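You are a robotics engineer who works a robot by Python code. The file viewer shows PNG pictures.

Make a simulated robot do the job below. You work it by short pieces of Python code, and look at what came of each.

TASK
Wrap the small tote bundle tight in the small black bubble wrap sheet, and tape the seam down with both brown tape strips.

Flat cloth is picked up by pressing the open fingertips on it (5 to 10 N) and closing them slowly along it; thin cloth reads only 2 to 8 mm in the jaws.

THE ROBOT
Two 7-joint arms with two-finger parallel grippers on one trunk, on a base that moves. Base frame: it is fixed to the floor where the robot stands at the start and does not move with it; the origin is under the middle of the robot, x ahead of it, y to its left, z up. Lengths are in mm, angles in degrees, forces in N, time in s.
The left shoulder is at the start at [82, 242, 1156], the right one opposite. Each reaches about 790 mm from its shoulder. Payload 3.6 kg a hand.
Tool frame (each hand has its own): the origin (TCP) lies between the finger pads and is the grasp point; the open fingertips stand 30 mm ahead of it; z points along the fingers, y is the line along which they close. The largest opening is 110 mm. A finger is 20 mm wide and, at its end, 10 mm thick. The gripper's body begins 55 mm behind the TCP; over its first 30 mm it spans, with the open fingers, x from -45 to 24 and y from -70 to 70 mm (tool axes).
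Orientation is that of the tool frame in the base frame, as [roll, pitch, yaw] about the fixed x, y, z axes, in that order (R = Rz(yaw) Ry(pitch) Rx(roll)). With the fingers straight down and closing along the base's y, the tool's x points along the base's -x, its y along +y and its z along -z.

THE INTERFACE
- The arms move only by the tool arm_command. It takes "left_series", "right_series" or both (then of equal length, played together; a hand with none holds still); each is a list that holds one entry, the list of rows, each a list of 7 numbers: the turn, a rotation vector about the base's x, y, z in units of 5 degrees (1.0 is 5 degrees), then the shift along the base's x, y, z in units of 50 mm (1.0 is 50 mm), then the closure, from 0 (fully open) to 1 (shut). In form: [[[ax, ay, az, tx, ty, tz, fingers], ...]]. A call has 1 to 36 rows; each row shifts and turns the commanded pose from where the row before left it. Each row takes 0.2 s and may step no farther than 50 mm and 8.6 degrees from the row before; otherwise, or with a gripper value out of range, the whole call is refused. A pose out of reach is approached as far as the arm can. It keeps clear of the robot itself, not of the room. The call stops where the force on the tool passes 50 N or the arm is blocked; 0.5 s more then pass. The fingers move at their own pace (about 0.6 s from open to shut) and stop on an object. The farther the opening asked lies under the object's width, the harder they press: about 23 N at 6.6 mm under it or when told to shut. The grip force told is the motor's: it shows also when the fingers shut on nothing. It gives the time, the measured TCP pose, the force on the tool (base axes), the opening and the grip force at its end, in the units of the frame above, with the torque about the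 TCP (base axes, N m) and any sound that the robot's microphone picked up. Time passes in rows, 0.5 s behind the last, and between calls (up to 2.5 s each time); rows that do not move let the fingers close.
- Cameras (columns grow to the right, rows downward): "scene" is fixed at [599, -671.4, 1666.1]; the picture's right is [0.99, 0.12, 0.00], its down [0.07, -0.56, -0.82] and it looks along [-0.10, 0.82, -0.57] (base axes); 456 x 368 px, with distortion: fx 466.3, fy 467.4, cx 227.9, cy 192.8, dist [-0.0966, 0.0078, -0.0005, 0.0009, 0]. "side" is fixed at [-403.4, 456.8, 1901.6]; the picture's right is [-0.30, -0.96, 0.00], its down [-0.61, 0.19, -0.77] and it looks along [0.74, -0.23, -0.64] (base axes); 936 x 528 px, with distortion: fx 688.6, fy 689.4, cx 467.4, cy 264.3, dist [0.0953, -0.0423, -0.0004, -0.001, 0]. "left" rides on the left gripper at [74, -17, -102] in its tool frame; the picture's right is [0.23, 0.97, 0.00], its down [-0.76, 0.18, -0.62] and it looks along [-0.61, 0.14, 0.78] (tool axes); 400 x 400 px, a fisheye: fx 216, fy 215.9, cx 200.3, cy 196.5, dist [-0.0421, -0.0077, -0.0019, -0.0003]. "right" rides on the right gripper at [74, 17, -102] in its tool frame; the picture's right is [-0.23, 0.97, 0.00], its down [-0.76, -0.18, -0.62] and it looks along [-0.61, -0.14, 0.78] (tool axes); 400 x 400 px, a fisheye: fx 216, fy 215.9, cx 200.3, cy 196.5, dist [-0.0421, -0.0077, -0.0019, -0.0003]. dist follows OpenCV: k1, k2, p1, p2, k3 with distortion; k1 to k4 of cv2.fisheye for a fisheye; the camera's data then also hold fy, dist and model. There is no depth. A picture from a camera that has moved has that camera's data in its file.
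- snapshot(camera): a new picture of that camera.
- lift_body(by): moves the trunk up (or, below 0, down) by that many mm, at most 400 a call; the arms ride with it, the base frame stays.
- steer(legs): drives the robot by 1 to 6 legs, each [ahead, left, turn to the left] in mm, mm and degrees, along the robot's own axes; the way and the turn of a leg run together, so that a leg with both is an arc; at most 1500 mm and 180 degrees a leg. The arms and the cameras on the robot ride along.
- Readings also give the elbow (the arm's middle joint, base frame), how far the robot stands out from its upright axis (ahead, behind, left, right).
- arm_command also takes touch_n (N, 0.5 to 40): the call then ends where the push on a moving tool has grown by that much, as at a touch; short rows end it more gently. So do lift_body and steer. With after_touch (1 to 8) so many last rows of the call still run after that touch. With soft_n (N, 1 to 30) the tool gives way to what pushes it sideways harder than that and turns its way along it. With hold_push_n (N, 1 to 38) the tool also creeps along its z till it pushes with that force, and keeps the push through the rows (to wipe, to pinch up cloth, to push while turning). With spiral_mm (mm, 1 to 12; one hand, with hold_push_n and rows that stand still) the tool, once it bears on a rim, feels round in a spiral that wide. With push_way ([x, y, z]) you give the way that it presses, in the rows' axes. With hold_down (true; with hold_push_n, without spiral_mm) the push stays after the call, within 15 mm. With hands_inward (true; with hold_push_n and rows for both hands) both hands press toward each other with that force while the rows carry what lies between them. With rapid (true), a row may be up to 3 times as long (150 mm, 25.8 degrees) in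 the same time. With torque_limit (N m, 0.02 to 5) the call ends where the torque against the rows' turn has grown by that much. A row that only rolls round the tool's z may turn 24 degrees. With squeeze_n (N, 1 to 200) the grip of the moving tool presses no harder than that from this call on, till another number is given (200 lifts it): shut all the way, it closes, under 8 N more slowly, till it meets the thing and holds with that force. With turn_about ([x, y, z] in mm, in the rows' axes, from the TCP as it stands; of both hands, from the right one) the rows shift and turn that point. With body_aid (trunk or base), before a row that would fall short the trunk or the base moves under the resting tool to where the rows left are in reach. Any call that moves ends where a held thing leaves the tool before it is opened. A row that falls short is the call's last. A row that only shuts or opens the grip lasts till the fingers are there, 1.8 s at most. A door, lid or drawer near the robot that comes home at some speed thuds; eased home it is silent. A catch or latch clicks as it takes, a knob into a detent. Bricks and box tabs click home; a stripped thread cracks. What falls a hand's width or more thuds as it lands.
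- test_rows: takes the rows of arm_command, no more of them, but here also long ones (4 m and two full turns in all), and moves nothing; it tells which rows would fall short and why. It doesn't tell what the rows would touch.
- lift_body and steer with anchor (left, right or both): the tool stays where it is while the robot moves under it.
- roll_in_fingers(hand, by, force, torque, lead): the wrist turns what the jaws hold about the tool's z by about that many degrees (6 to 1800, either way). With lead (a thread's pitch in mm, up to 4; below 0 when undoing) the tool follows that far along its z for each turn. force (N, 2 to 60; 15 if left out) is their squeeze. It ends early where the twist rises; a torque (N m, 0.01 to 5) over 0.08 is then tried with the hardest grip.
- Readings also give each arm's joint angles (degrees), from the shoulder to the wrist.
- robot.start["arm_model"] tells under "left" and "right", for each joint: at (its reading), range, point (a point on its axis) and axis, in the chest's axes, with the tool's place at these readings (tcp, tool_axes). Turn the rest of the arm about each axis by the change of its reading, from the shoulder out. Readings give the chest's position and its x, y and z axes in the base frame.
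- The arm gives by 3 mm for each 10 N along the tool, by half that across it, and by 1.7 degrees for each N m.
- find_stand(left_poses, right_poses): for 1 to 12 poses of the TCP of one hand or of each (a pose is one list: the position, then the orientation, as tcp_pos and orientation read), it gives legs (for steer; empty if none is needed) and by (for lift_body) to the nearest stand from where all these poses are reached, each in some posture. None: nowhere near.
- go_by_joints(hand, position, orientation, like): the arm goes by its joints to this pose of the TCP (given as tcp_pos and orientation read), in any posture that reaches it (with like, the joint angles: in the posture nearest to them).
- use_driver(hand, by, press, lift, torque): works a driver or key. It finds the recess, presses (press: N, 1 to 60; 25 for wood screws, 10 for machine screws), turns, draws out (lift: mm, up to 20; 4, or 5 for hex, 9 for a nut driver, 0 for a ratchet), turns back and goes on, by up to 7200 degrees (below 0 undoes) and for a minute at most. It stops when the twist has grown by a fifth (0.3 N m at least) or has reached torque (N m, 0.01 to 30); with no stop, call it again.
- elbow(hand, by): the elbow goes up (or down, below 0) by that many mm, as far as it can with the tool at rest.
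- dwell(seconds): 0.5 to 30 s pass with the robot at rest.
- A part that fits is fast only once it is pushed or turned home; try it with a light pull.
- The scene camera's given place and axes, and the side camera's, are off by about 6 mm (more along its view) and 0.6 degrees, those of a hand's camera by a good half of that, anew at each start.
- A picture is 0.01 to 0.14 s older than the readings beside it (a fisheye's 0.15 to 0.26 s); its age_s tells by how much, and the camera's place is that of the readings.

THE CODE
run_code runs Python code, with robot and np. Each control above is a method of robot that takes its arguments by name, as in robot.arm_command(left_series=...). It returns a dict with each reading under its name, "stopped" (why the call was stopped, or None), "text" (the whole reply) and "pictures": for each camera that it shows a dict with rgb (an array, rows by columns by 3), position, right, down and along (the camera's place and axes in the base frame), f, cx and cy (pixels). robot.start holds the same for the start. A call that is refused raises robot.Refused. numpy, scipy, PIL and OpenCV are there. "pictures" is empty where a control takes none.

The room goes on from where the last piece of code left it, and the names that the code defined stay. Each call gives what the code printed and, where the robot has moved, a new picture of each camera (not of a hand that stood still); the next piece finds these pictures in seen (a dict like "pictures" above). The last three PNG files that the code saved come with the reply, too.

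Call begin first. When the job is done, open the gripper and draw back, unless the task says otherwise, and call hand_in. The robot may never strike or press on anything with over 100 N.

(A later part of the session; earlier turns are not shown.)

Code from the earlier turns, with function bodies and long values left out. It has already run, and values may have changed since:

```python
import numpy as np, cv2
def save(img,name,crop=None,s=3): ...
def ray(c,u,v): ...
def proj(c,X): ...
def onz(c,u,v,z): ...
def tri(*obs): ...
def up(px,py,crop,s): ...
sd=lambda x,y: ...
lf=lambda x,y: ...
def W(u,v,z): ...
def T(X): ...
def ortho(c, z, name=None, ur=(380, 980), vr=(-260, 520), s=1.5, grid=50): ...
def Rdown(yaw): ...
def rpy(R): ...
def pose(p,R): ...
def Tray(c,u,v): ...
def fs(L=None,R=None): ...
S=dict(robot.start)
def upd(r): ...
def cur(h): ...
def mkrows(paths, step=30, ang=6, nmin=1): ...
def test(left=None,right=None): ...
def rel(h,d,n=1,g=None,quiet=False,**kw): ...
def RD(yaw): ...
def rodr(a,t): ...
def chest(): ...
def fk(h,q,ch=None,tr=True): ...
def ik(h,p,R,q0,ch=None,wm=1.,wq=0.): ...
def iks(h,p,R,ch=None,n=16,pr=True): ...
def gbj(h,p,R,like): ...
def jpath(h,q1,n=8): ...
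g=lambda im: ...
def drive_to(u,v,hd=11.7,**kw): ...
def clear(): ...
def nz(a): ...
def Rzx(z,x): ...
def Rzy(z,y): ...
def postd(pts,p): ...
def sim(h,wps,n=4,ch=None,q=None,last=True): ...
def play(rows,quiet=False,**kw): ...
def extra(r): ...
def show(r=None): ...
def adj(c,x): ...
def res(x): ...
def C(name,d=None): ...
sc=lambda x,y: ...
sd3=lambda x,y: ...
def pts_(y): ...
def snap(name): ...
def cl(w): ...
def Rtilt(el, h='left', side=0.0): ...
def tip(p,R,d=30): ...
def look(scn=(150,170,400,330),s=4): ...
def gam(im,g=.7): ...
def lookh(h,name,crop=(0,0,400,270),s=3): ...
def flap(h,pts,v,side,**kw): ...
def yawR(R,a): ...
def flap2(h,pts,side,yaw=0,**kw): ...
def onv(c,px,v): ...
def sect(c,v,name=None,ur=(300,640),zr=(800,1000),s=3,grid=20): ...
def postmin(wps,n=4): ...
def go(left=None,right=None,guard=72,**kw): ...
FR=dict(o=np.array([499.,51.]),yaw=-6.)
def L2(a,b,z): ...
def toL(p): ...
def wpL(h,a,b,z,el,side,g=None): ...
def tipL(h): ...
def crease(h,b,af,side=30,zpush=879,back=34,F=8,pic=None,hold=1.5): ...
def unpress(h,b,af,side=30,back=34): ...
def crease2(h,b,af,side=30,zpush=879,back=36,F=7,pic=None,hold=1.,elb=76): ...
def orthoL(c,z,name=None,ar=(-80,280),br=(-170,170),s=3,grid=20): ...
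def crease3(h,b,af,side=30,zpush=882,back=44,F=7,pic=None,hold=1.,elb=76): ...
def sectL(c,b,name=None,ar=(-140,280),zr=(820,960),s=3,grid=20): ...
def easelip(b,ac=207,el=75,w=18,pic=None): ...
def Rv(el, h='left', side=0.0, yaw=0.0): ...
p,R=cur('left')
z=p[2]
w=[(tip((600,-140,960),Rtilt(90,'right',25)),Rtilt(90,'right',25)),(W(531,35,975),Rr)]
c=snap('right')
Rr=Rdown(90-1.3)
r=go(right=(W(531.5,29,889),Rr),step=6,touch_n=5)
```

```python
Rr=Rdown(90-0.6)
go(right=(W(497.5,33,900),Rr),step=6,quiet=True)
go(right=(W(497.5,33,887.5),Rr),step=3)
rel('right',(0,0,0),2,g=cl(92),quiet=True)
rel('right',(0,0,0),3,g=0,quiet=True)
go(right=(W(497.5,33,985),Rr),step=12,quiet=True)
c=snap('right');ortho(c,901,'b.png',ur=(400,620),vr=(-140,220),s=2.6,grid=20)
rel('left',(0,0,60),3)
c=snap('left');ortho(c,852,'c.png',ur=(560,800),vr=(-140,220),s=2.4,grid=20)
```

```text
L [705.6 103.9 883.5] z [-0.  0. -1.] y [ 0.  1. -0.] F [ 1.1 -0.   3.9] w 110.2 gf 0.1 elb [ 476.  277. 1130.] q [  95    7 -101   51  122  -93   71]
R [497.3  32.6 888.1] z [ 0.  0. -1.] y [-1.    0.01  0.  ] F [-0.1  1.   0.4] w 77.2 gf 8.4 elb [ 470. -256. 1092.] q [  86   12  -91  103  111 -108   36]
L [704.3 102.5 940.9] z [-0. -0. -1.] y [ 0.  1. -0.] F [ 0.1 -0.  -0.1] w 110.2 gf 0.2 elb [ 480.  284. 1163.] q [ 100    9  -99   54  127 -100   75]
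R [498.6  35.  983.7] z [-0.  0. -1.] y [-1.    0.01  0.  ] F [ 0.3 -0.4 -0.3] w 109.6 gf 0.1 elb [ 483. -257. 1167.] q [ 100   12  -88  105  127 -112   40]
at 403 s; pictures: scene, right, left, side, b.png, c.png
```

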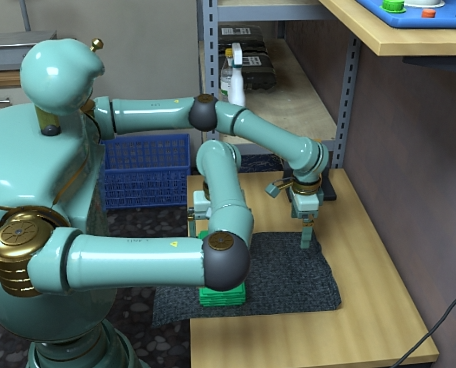

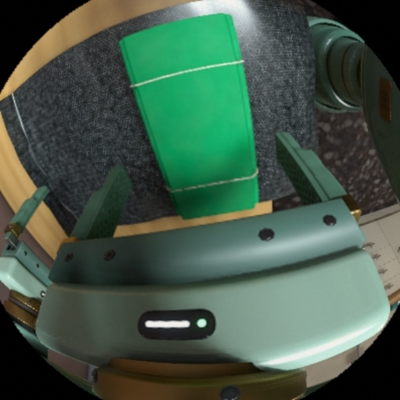

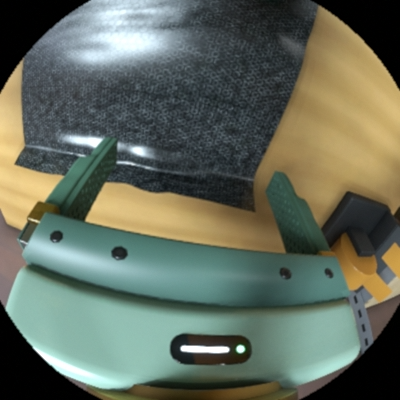

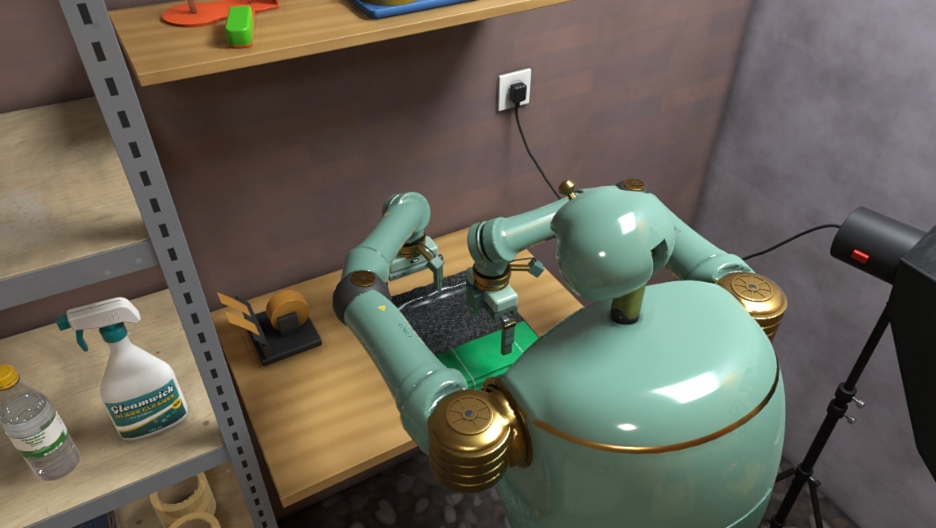

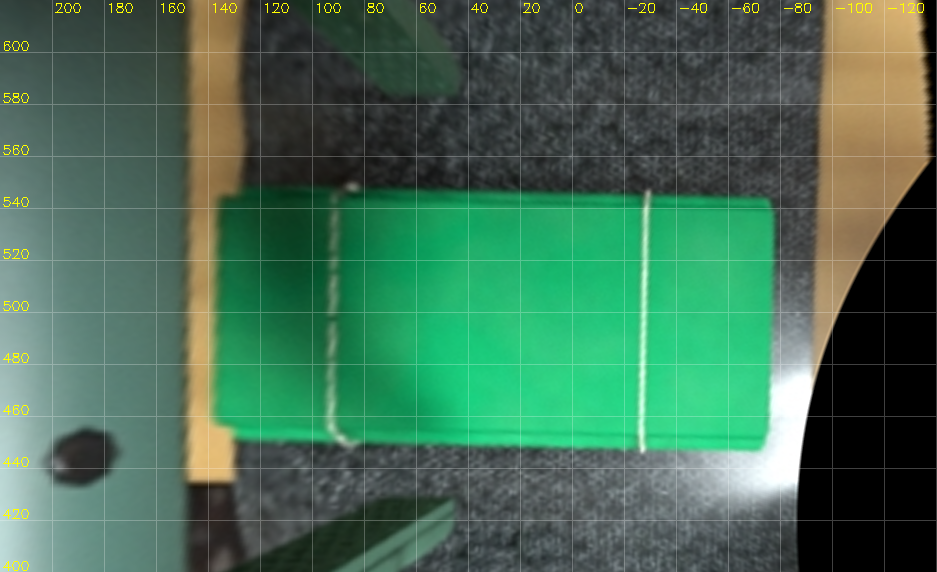

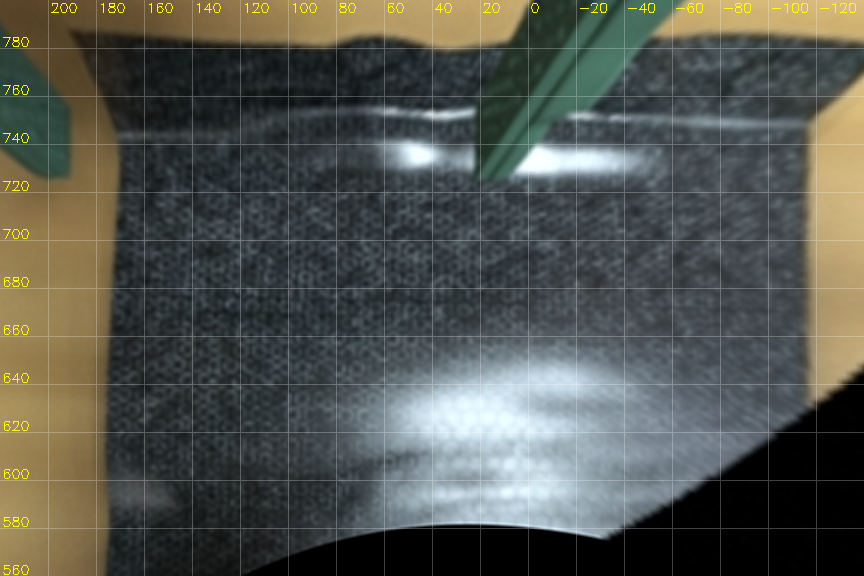

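```python
FR['o']=np.array([498.,31.]);FR['yaw']=0.
def Rf(el,h='right',side=0.,yaw=0.):
    # jaws along v, camera on the far/upper side
    e=np.radians(el);s=np.radians(side);sg=1 if h=='left' else -1
    z=np.array([np.cos(e)*np.cos(s),-sg*np.sin(s),-np.sin(e)*np.cos(s)])
    return yawR(Rzx(z,(np.sin(e),0,np.cos(e))),yaw)
w=[(tip((560,-100,960),Rdown(130)),Rdown(130)),(tip((655,-215,930),Rf(92)),Rf(92))]
sim('right',w);test(right=w)
go(right=w,step=25,quiet=True)
Rl=Rtilt(88,'left',8)
w=[(tip((720,70,930),Rdown(-45)),Rdown(-45)),(tip((753,31,915),Rl),Rl,cl(60))]
q=sim('left',w);test(left=w)
go(left=w,step=20);clear()
arc=[(748,31,862,88),(730,31,925,68),(692,31,980,50),(637,31,1020,35),(574,31,1040,25)]
flap2('left',arc,8,dry=True)
look();lookh('left','b.png',(0,0,400,300),2.5);lookh('right','c.png',(0,0,400,300),2.5)
```

```text
r [ 560. -100.  990.] err 0.0 margin 36 post 503 elb [ 447. -366. 1175.] wrist [ 560. -100. 1180.] [ 102   34  -90  106  128 -111  -21]
r [ 656. -215.  960.] err 0.0 margin 37 post 634 elb [ 432. -390. 1138.] wrist [ 663. -215. 1150.] [  93   39  -83   82  124 -116  -99]
every row is in reach
l [720.  70. 960.] err 0.0 margin 22 post 229 elb [ 479.  230. 1135.] wrist [ 720.   70. 1150.] [  93   -1  -74   39  112 -116   33]
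l [752.  35. 945.] err 7.8 margin 8 post 283 elb [ 464.  161. 1148.] wrist [ 737.   65. 1133.] [  94  -15  -61   11   97 -101  -35]
left hand would fall short: row 11, 12 (row 11: the arm is stretched; short by 4.0 mm and 2.0 degrees; the last pose is in reach with the trunk moved by -50.0 mm; with body_aid the robot looks for a place from which the rows are in reach)
Traceback (most recent call last):
  File "code76", line 14, in <module>
    go(left=w,step=20);clear()
    ~~^^^^^^^^^^^^^^^^
  File "code53", line 15, in go
    if D<guard or E>6: raise Exception(f'guard: post {D:.0f} ikerr {E:.1f}')
                       ^^^^^^^^^^^^^^^^^^^^^^^^^^^^^^^^^^^^^^^^^^^^^^^^^^^^^
Exception: guard: post 229 ikerr 7.8
at 407 s; pictures: scene, right, side
```

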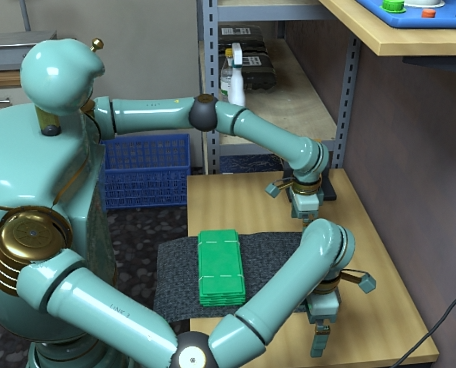

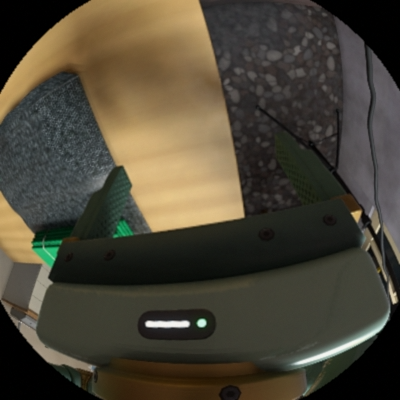

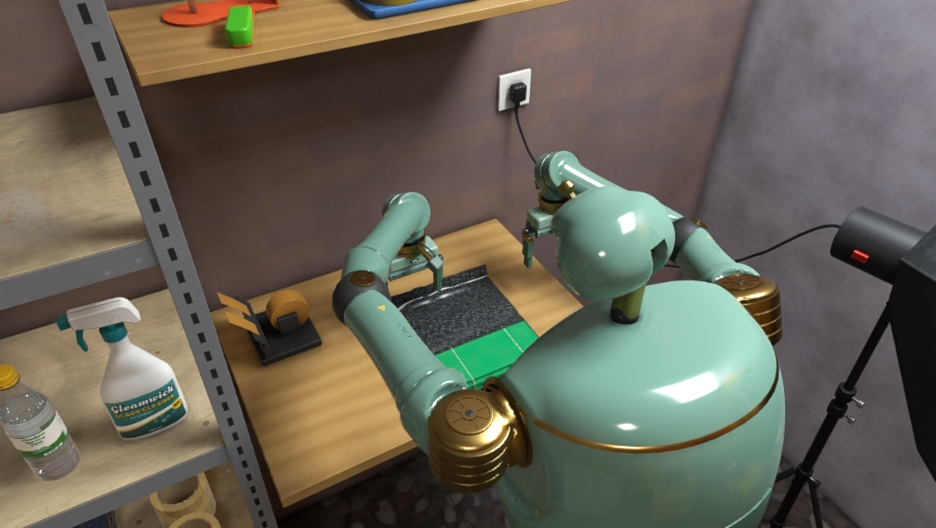

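```python
Rl=Rtilt(82,'left',16)
w=[(tip((715,70,925),Rdown(-45)),Rdown(-45)),(tip((748,35,908),Rl),Rl,cl(60))]
q=sim('left',w);test(left=w)
go(left=w,step=20);clear()
arc=[(750,33,863,82),(730,33,925,66),(692,33,980,50),(637,33,1020,36),(574,33,1040,26)]
flap2('left',arc,16,dry=True)
look();lookh('left','b.png',(0,0,400,300),2.5)
```

```text
l [715.  70. 955.] err 0.0 margin 23 post 228 elb [ 479.  238. 1131.] wrist [ 715.   70. 1145.] [  92    0  -75   43  113 -116   35]
l [744.  43. 937.] err 0.0 margin 24 post 249 elb [ 476.  252. 1101.] wrist [ 718.   96. 1117.] [ 86   2 -67  45 101 -95 -25]
every row is in reach
L [743.8  44.3 936.6] z [ 0.14 -0.28 -0.95] y [0.99 0.   0.14] F [0.7 0.3 0.7] w 60.0 gf 0.0 elb [ 483.  261. 1122.] q [ 91   4 -80  45 111 -88 -26]
R [ 654.9 -215.9  960.5] z [-0.03  0.   -1.  ] y [-0.01 -1.   -0.  ] F [-0.4 -0.7  0.2] w 109.6 gf 0.1 elb [ 429. -369. 1073.] q [  76   33  -54   82  124 -142  -84]
 post dist (axis) 244.0
 right min v -370.0
l [746.  41. 892.] err 0.0 margin 23 post 249 elb [ 471.  240. 1085.] wrist [ 720.   94. 1072.] [ 83   0 -68  39  98 -89 -31]
l [718.  41. 951.] err 0.0 margin 29 post 184 elb [ 466.  319. 1082.] wrist [ 644.   94. 1118.] [ 83  15 -72  77  85 -86 -10]
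l [ 674.   41. 1002.] err 0.0 margin 40 post 145 elb [ 458.  360. 1088.] wrist [ 556.   94. 1142.] [ 83  23 -74 102  70 -89   7]
l [ 614.   41. 1037.] err 0.0 margin 22 post 129 elb [ 452.  378. 1091.] wrist [ 466.   94. 1144.] [  84   26  -78  122   59 -100   23]
l [ 548.   41. 1053.] err 0.0 margin 7 post 128 elb [ 454.  371. 1088.] wrist [ 384.   94. 1133.] [  84   25  -84  137   54 -118   40]
every row is in reach
at 410 s; pictures: scene, left, side, a.png, b.png
```

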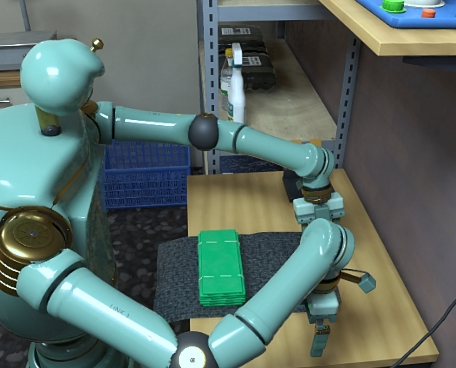

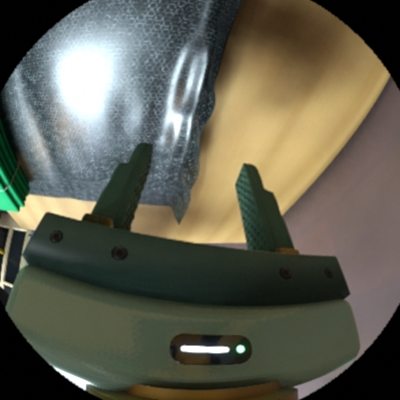

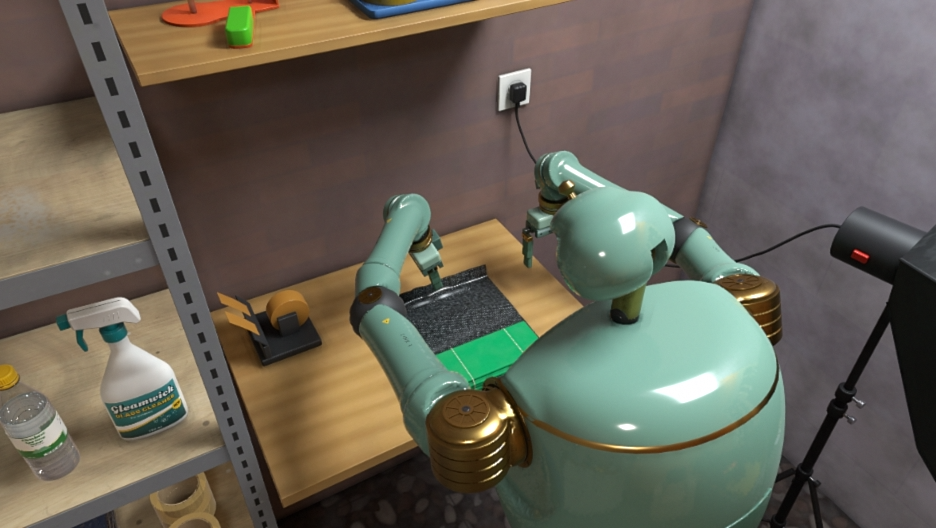

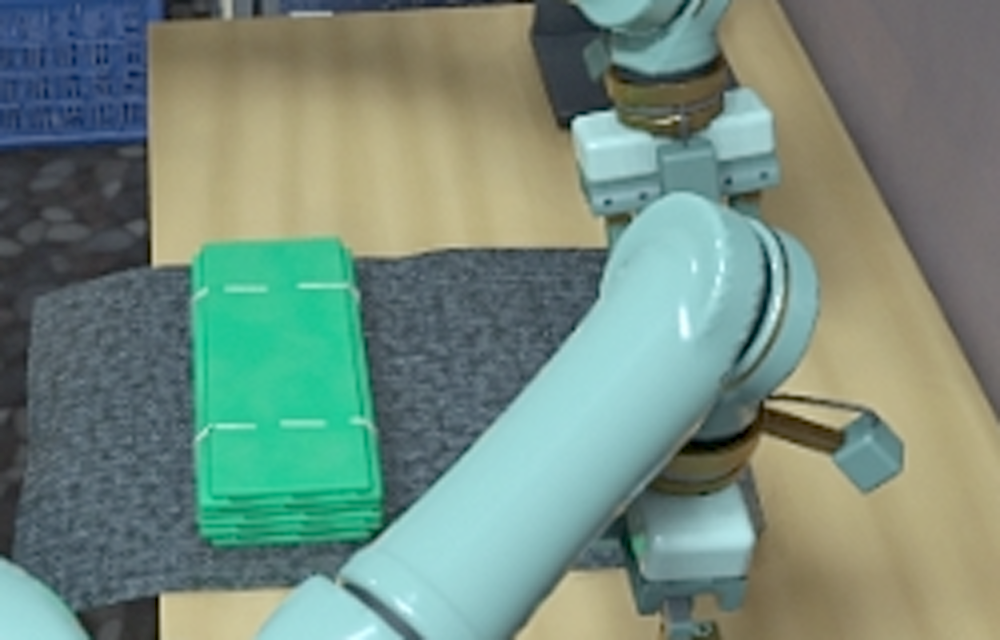

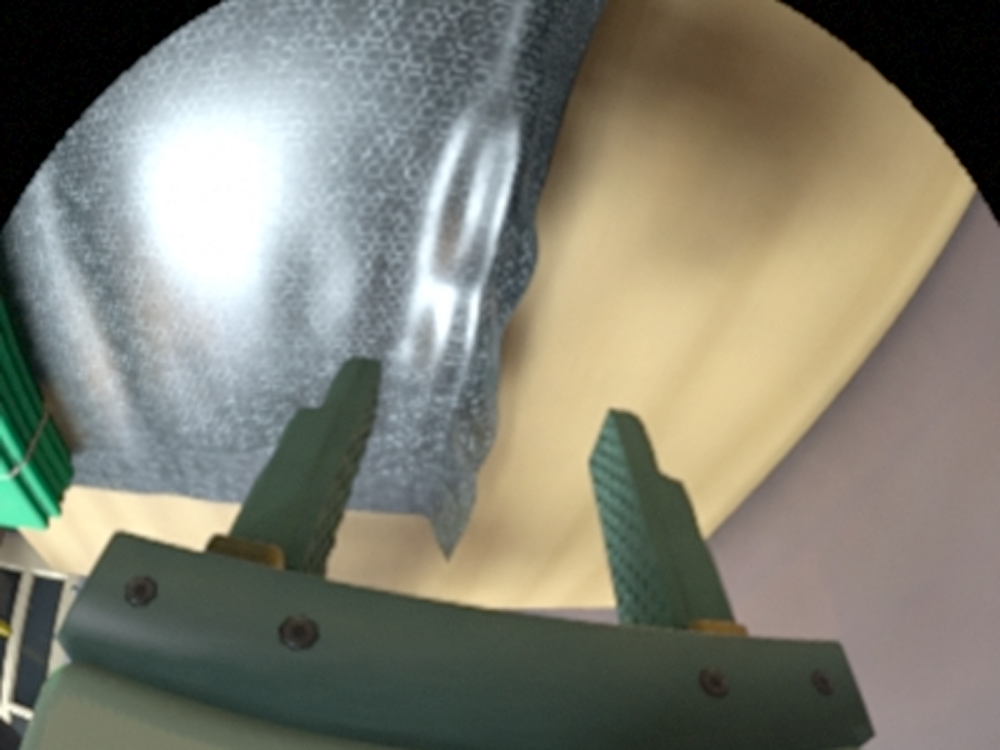

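```python
Rl=Rtilt(82,'left',16)
go(left=(tip((751,33,866),Rl),Rl),step=8)
c=lookh('left','b.png',(0,0,400,300),2.5)
sect(c,33,'c.png',ur=(660,830),zr=(830,930),s=5,grid=10)
```

```text
L [747.4  42.2 896. ] z [ 0.14 -0.28 -0.95] y [0.99 0.   0.14] F [1.1 0.3 0.4] w 60.0 gf 0.0 elb [ 473.  244. 1102.] q [ 87   2 -80  40 107 -84 -31]
R [ 655.  -215.9  960.5] z [-0.03  0.   -1.  ] y [-0.01 -1.   -0.  ] F [-0.7  0.7  0.1] w 109.6 gf 0.0 elb [ 429. -369. 1073.] q [  76   33  -54   82  124 -142  -84]
at 412 s; pictures: scene, left, side, b.png, c.png
```

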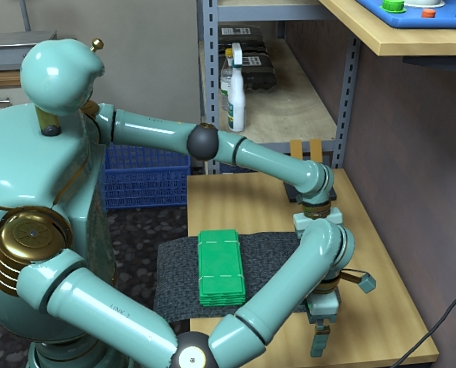

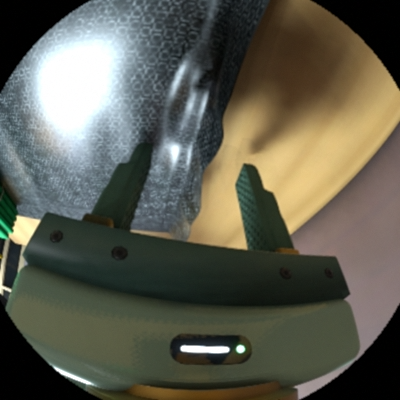

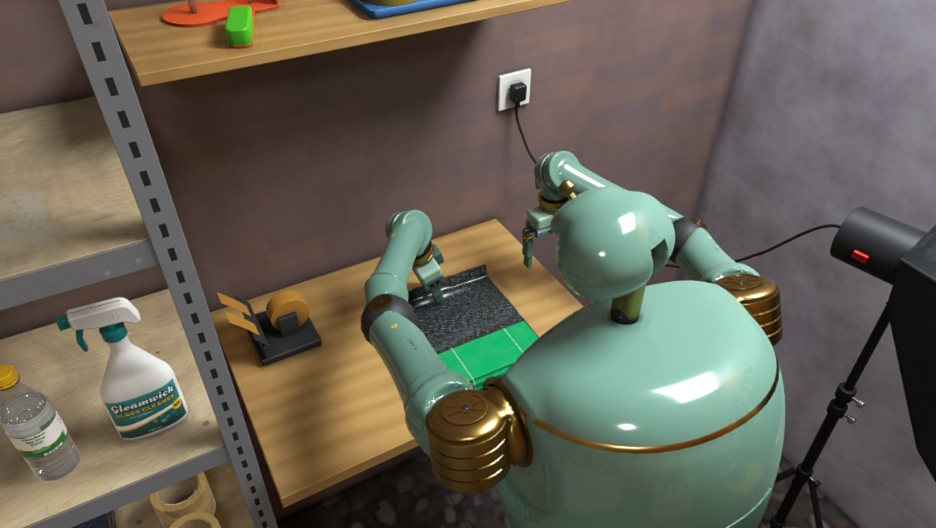

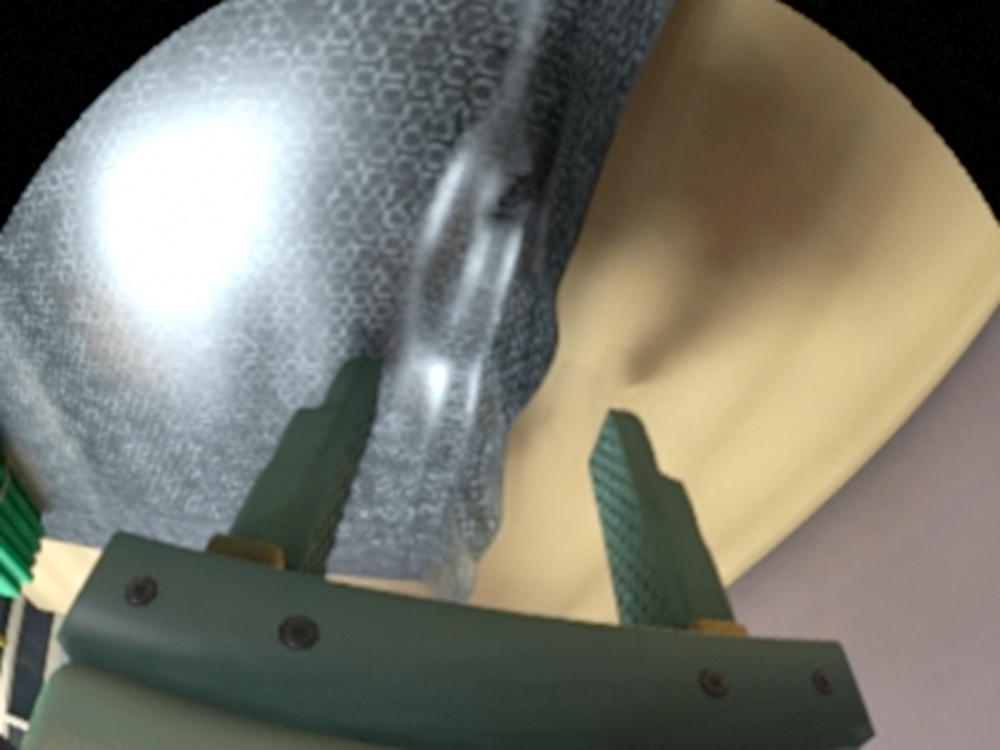

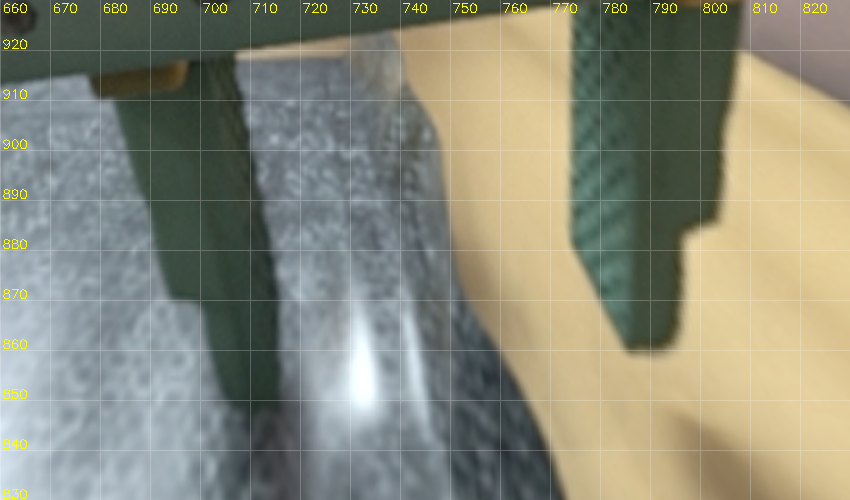

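```python
go(left=(tip((749,33,864),Rl),Rl),step=4,quiet=True)
rel('left',(0,0,0),2,g=cl(20),quiet=True)
rel('left',(0,0,0),3,g=1)
arc=[(743,33,895,74),(729,33,927,66),(692,33,981,50)]
flap2('left',arc,16,step=12,ang=3)
look();lookh('right','b.png',(0,0,400,300),2.5)
```

```text
L [744.7  40.6 891.1] z [ 0.13 -0.28 -0.95] y [0.99 0.   0.14] F [ 0.5 -0.5  0.1] w 2.4 gf 22.5 elb [ 477.  246. 1097.] q [ 87   2 -80  40 107 -83 -31]
R [ 655.  -215.9  960.4] z [-0.03  0.   -1.  ] y [-0.01 -1.   -0.  ] F [ 0.6  0.2 -0.5] w 109.6 gf 0.0 elb [ 429. -369. 1073.] q [  76   33  -54   82  124 -142  -84]
L [ 675.2   42.6 1003.9] z [ 0.62 -0.28 -0.74] y [ 0.77 -0.    0.64] F [ 0.5 -1.2  0.1] w 2.4 gf 23.0 elb [ 464.  370. 1146.] q [ 96  24 -89 102  73 -78  11]
R [ 655.  -215.8  960.4] z [-0.03  0.   -1.  ] y [-0.01 -1.   -0.  ] F [ 0.9 -0.1 -0.1] w 109.6 gf 0.1 elb [ 430. -371. 1071.] q [  76   33  -54   82  124 -142  -84]
at 418 s; pictures: scene, left, side, a.png, b.png
```

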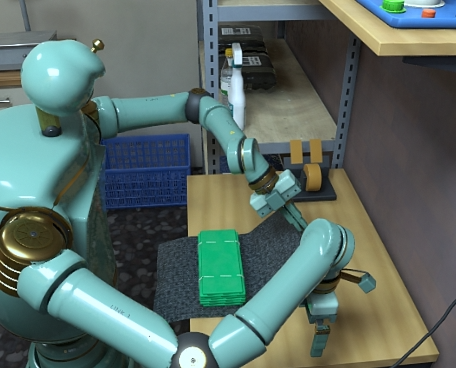

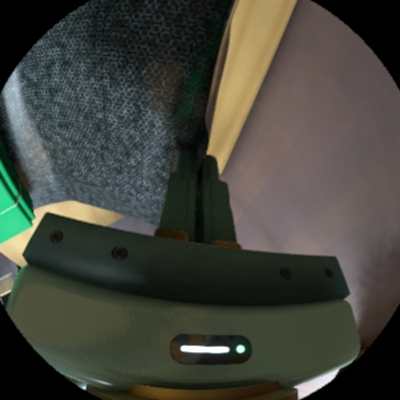

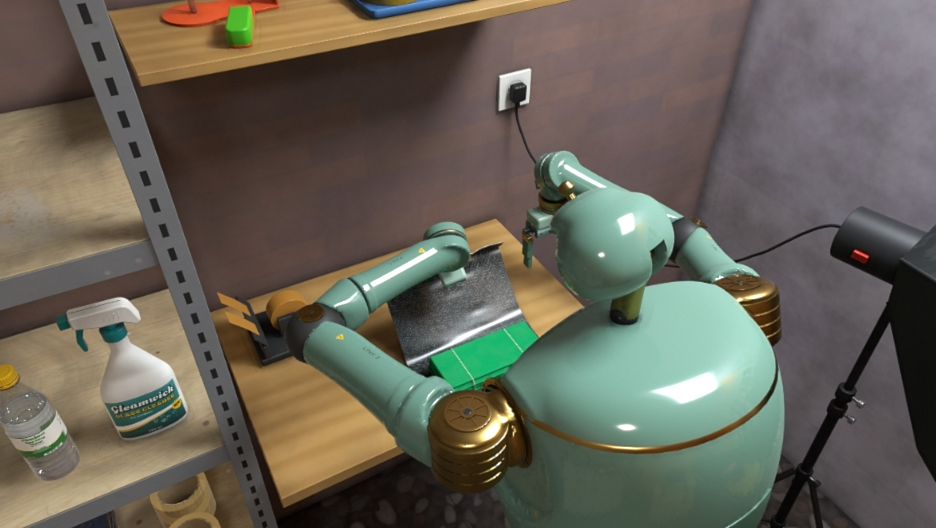

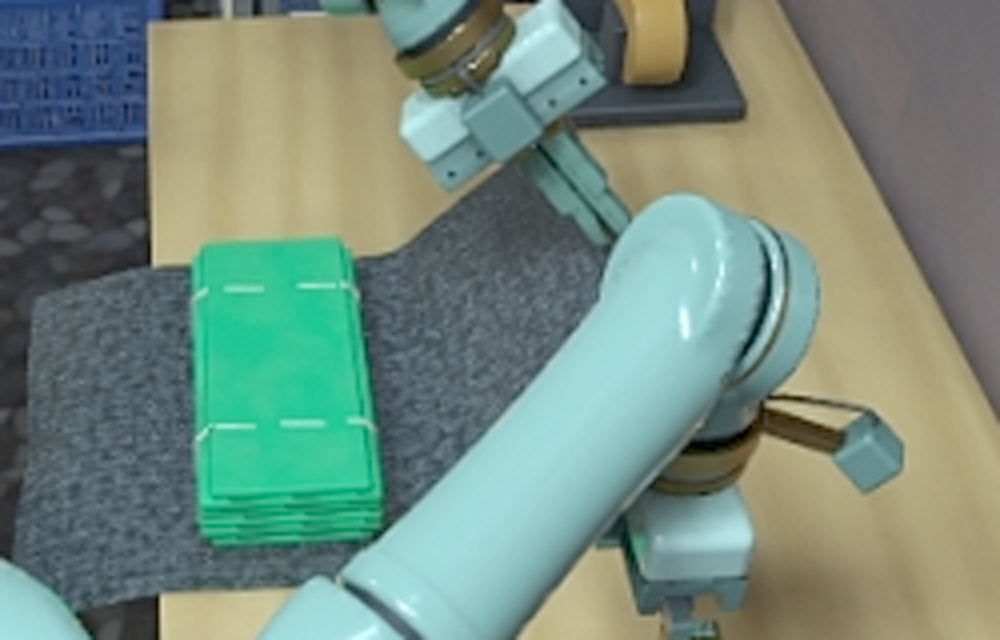

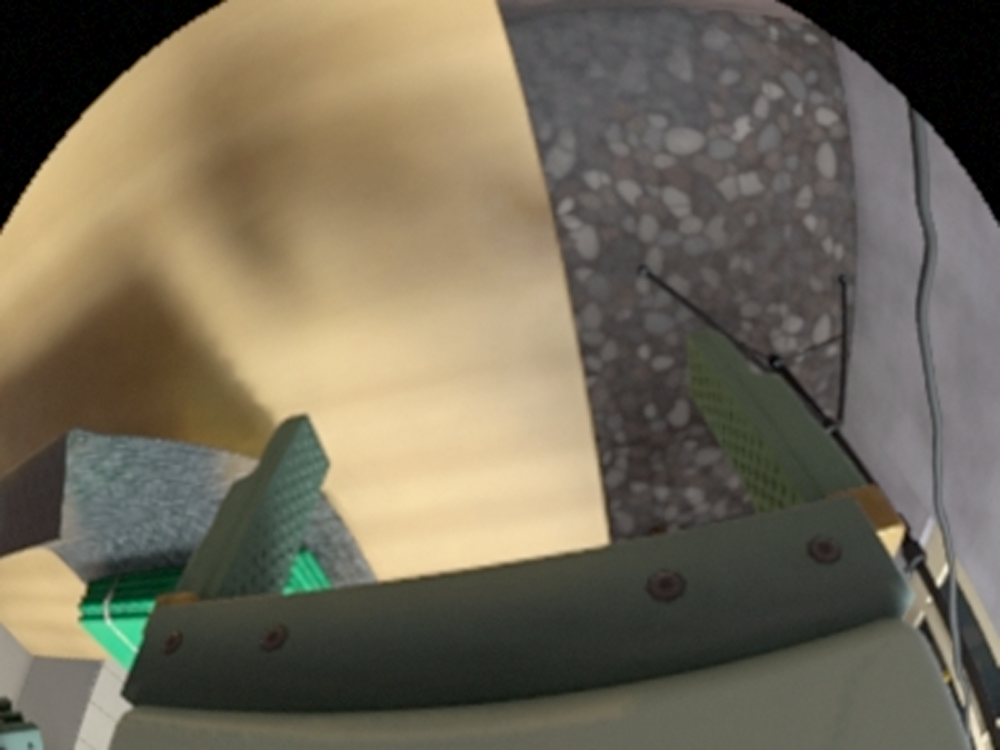

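```python
arc=[(665,33,1004,43),(635,33,1022,36),(605,33,1034,31),(574,33,1040,27)]
flap2('left',arc,16,step=12,ang=3);clear()
look();lookh('left','b.png',(0,0,400,400),2)
```

```text
L [ 547.2   39.9 1052.9] z [ 0.86 -0.27 -0.44] y [0.46 0.   0.89] F [ 1.  -0.2 -0.7] w 2.4 gf 23.2 elb [ 464.  369. 1147.] q [  96   24  -94  136   58 -114   49]
R [ 655.  -215.9  960.4] z [-0.03  0.   -1.  ] y [-0.01 -1.   -0.  ] F [-0.4  0.1  1.1] w 109.6 gf 0.1 elb [ 430. -368. 1072.] q [  76   33  -54   82  124 -142  -85]
 post dist (axis) 136.0
 right min v -369.0
at 421 s; pictures: scene, left, side, a.png, b.png
```

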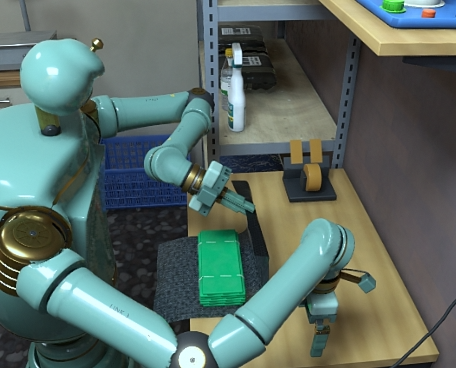

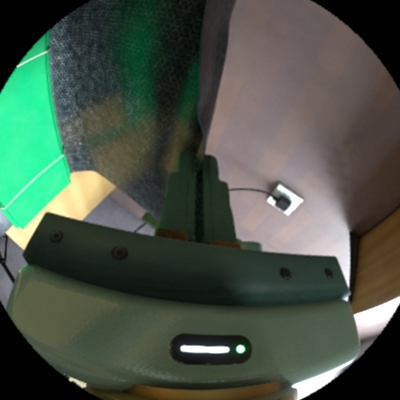

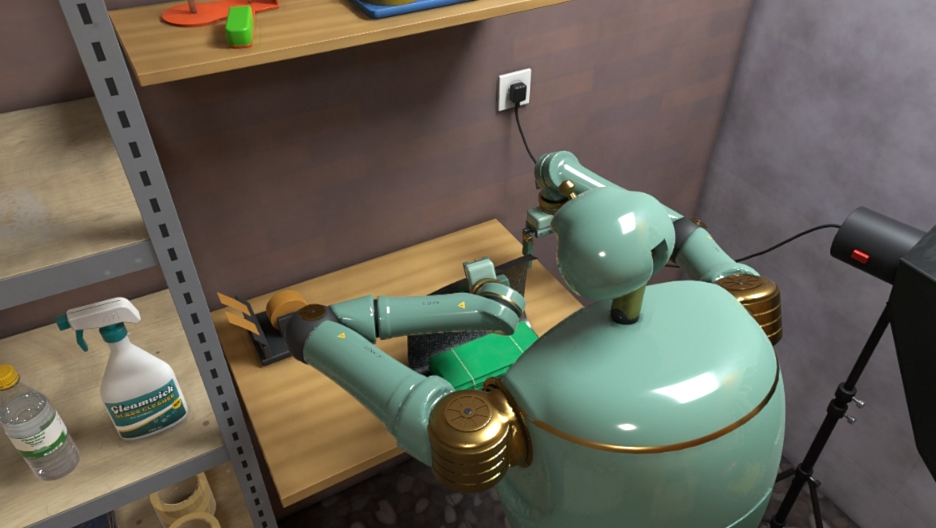

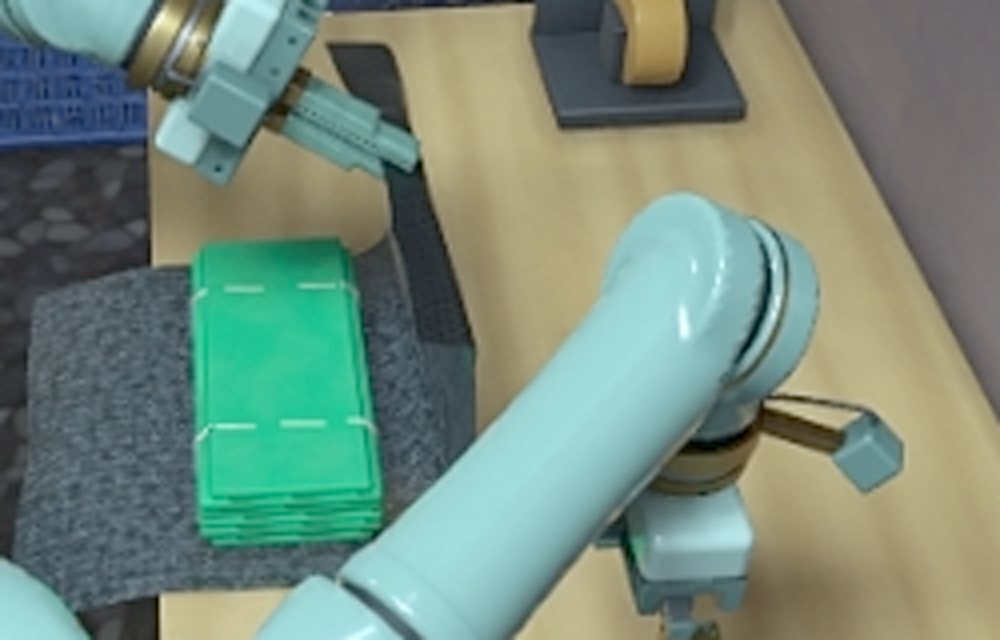

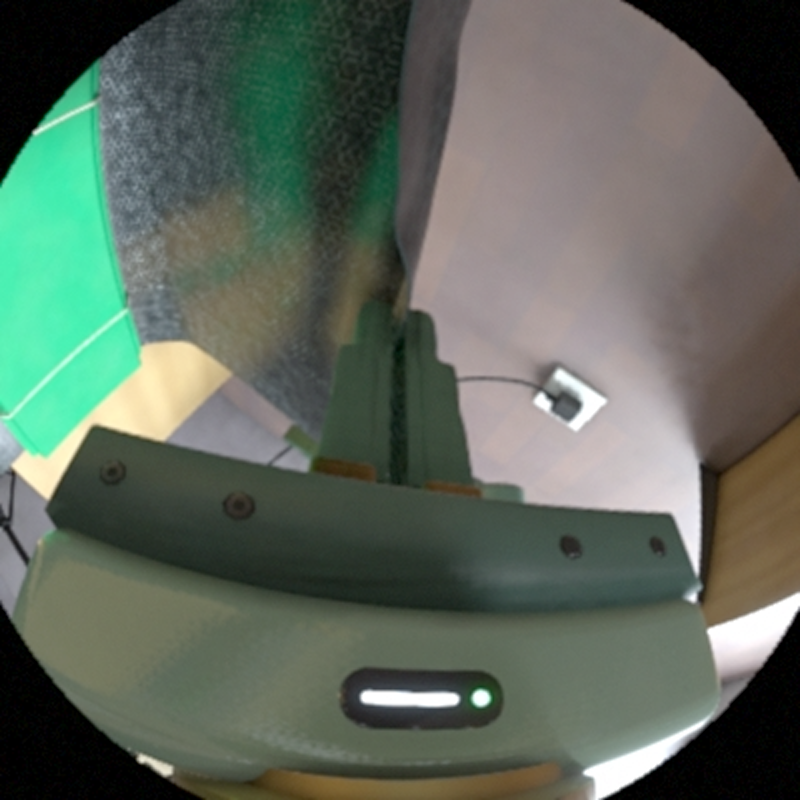

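```python
r=upd(robot.elbow(hand='right',by=90));show();clear()
w=[(tip((665,-100,925),Rf(92)),Rf(92)),(tip((655,31,915),Rf(92)),Rf(92))]
sim('right',w);test(right=w)
go(right=w[0],step=15)
go(right=w[1],step=15)
look();lookh('right','b.png',(0,0,400,300),2.5)
```

```text
L [ 547.1   39.9 1053.1] z [ 0.86 -0.27 -0.44] y [0.46 0.   0.89] F [-0.2 -1.3 -0.8] w 2.4 gf 23.2 elb [ 464.  371. 1142.] q [  96   24  -93  136   59 -115   49]
R [ 655.1 -216.2  960.1] z [-0.03  0.   -1.  ] y [-0.01 -1.   -0.  ] F [-0.  -0.2 -0.2] w 109.6 gf 0.2 elb [ 429. -392. 1155.] q [  98   39  -90   82  126 -110 -101]
 post dist (axis) 136.0
 right min v -393.0
r [ 666. -100.  955.] err 0.0 margin 39 post 619 elb [ 470. -307. 1137.] wrist [ 673. -100. 1145.] [  94   22  -84   73  123 -114  -91]
r [656.  31. 945.] err 0.0 margin 24 post 490 elb [ 481. -194. 1126.] wrist [ 663.   31. 1135.] [  92    1  -82   58  119 -115  -85]
every row is in reach
L [ 547.    39.9 1053.1] z [ 0.86 -0.27 -0.44] y [0.46 0.   0.89] F [-0.8 -0.2 -0.1] w 2.4 gf 23.1 elb [ 461.  369. 1146.] q [  96   24  -93  136   59 -115   49]
R [666.5 -99.5 956.1] z [-0.04  0.   -1.  ] y [-0. -1. -0.] F [-1.1  0.   0.1] w 109.6 gf 0.0 elb [ 469. -311. 1153.] q [  98   22  -90   74  126 -110  -93]
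L [ 547.    40.  1053.2] z [ 0.86 -0.27 -0.44] y [0.46 0.   0.89] F [-0.5  0.5 -0.2] w 2.4 gf 22.5 elb [ 463.  369. 1145.] q [  96   24  -94  136   58 -114   49]
R [656.9  33.3 945. ] z [-0.03  0.   -1.  ] y [-0. -1. -0.] F [ 0.4 -0.1 -0.7] w 109.6 gf 0.0 elb [ 482. -193. 1147.] q [  97    1  -91   58  124 -107  -88]
at 426 s; pictures: scene, right, side, a.png, b.png
```

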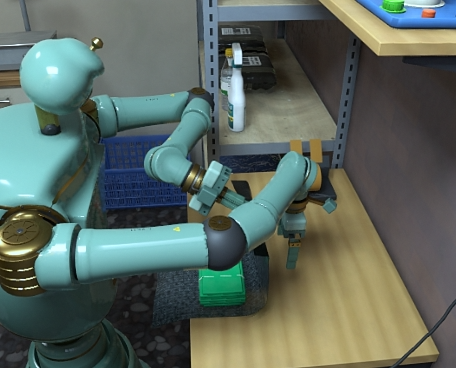

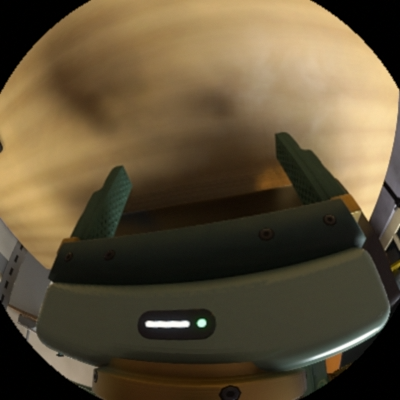

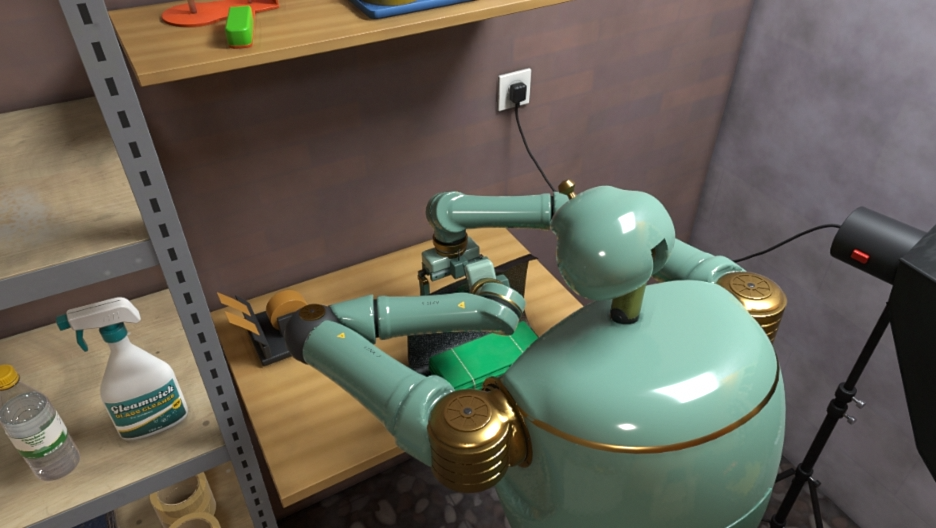

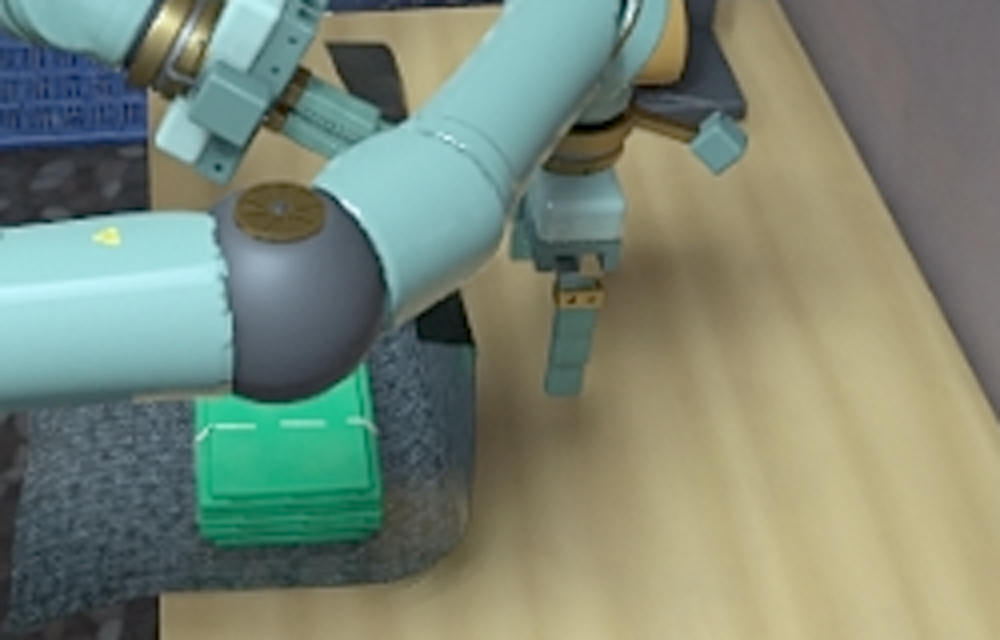

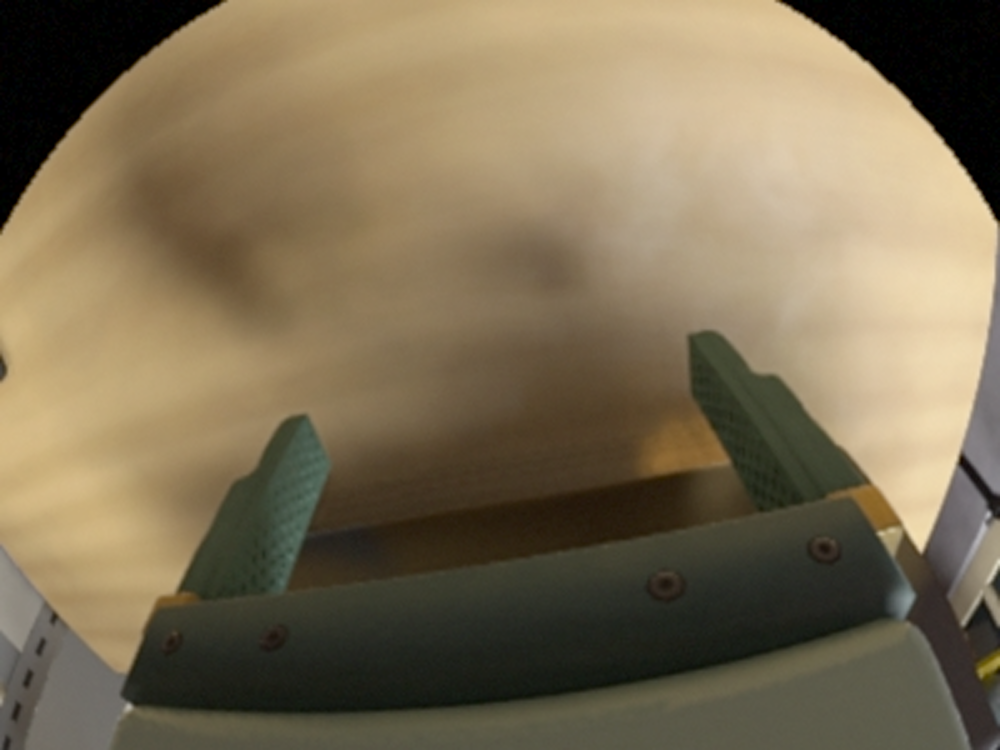

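```python
w=(tip((632,31,900),Rf(90)),Rf(90));test(right=w)
go(right=w,step=8,quiet=True)
rel('left',(0,0,0),3,g=cl(40),quiet=True)
look()
x,y,h=S['robot x, y, heading'];print(T([x,y,0]),h)
drive_to(29,25,anchor='right');clear()
c=snap('scene');save(gam(c['rgb']),'b.png',(150,170,400,330),4)
```

```text
every row is in reach
[88.8 24.7  0. ] 11.8
L [ 488.    39.9 1053.3] z [ 0.86 -0.27 -0.44] y [0.46 0.01 0.89] F [ 0.2 -0.1 -0.5] w 40.4 gf 0.2 elb [ 404.  370. 1146.] q [  96   25  -94  136   58 -114   49]
R [632.4  31.1 928.3] z [ 0. -0. -1.] y [ 0. -1.  0.] F [-0.5 -0.9  0. ] w 109.6 gf 0.0 elb [ 420. -167. 1140.] q [  94   -4  -89   44  119 -106  -98]
base [31.  22.9  0. ] 11.7 chest [  92.1   23.5 1168.1]
 post dist (axis) 155.0
 right min v -218.0
at 430 s; pictures: scene, right, left, side, a.png, b.png
```

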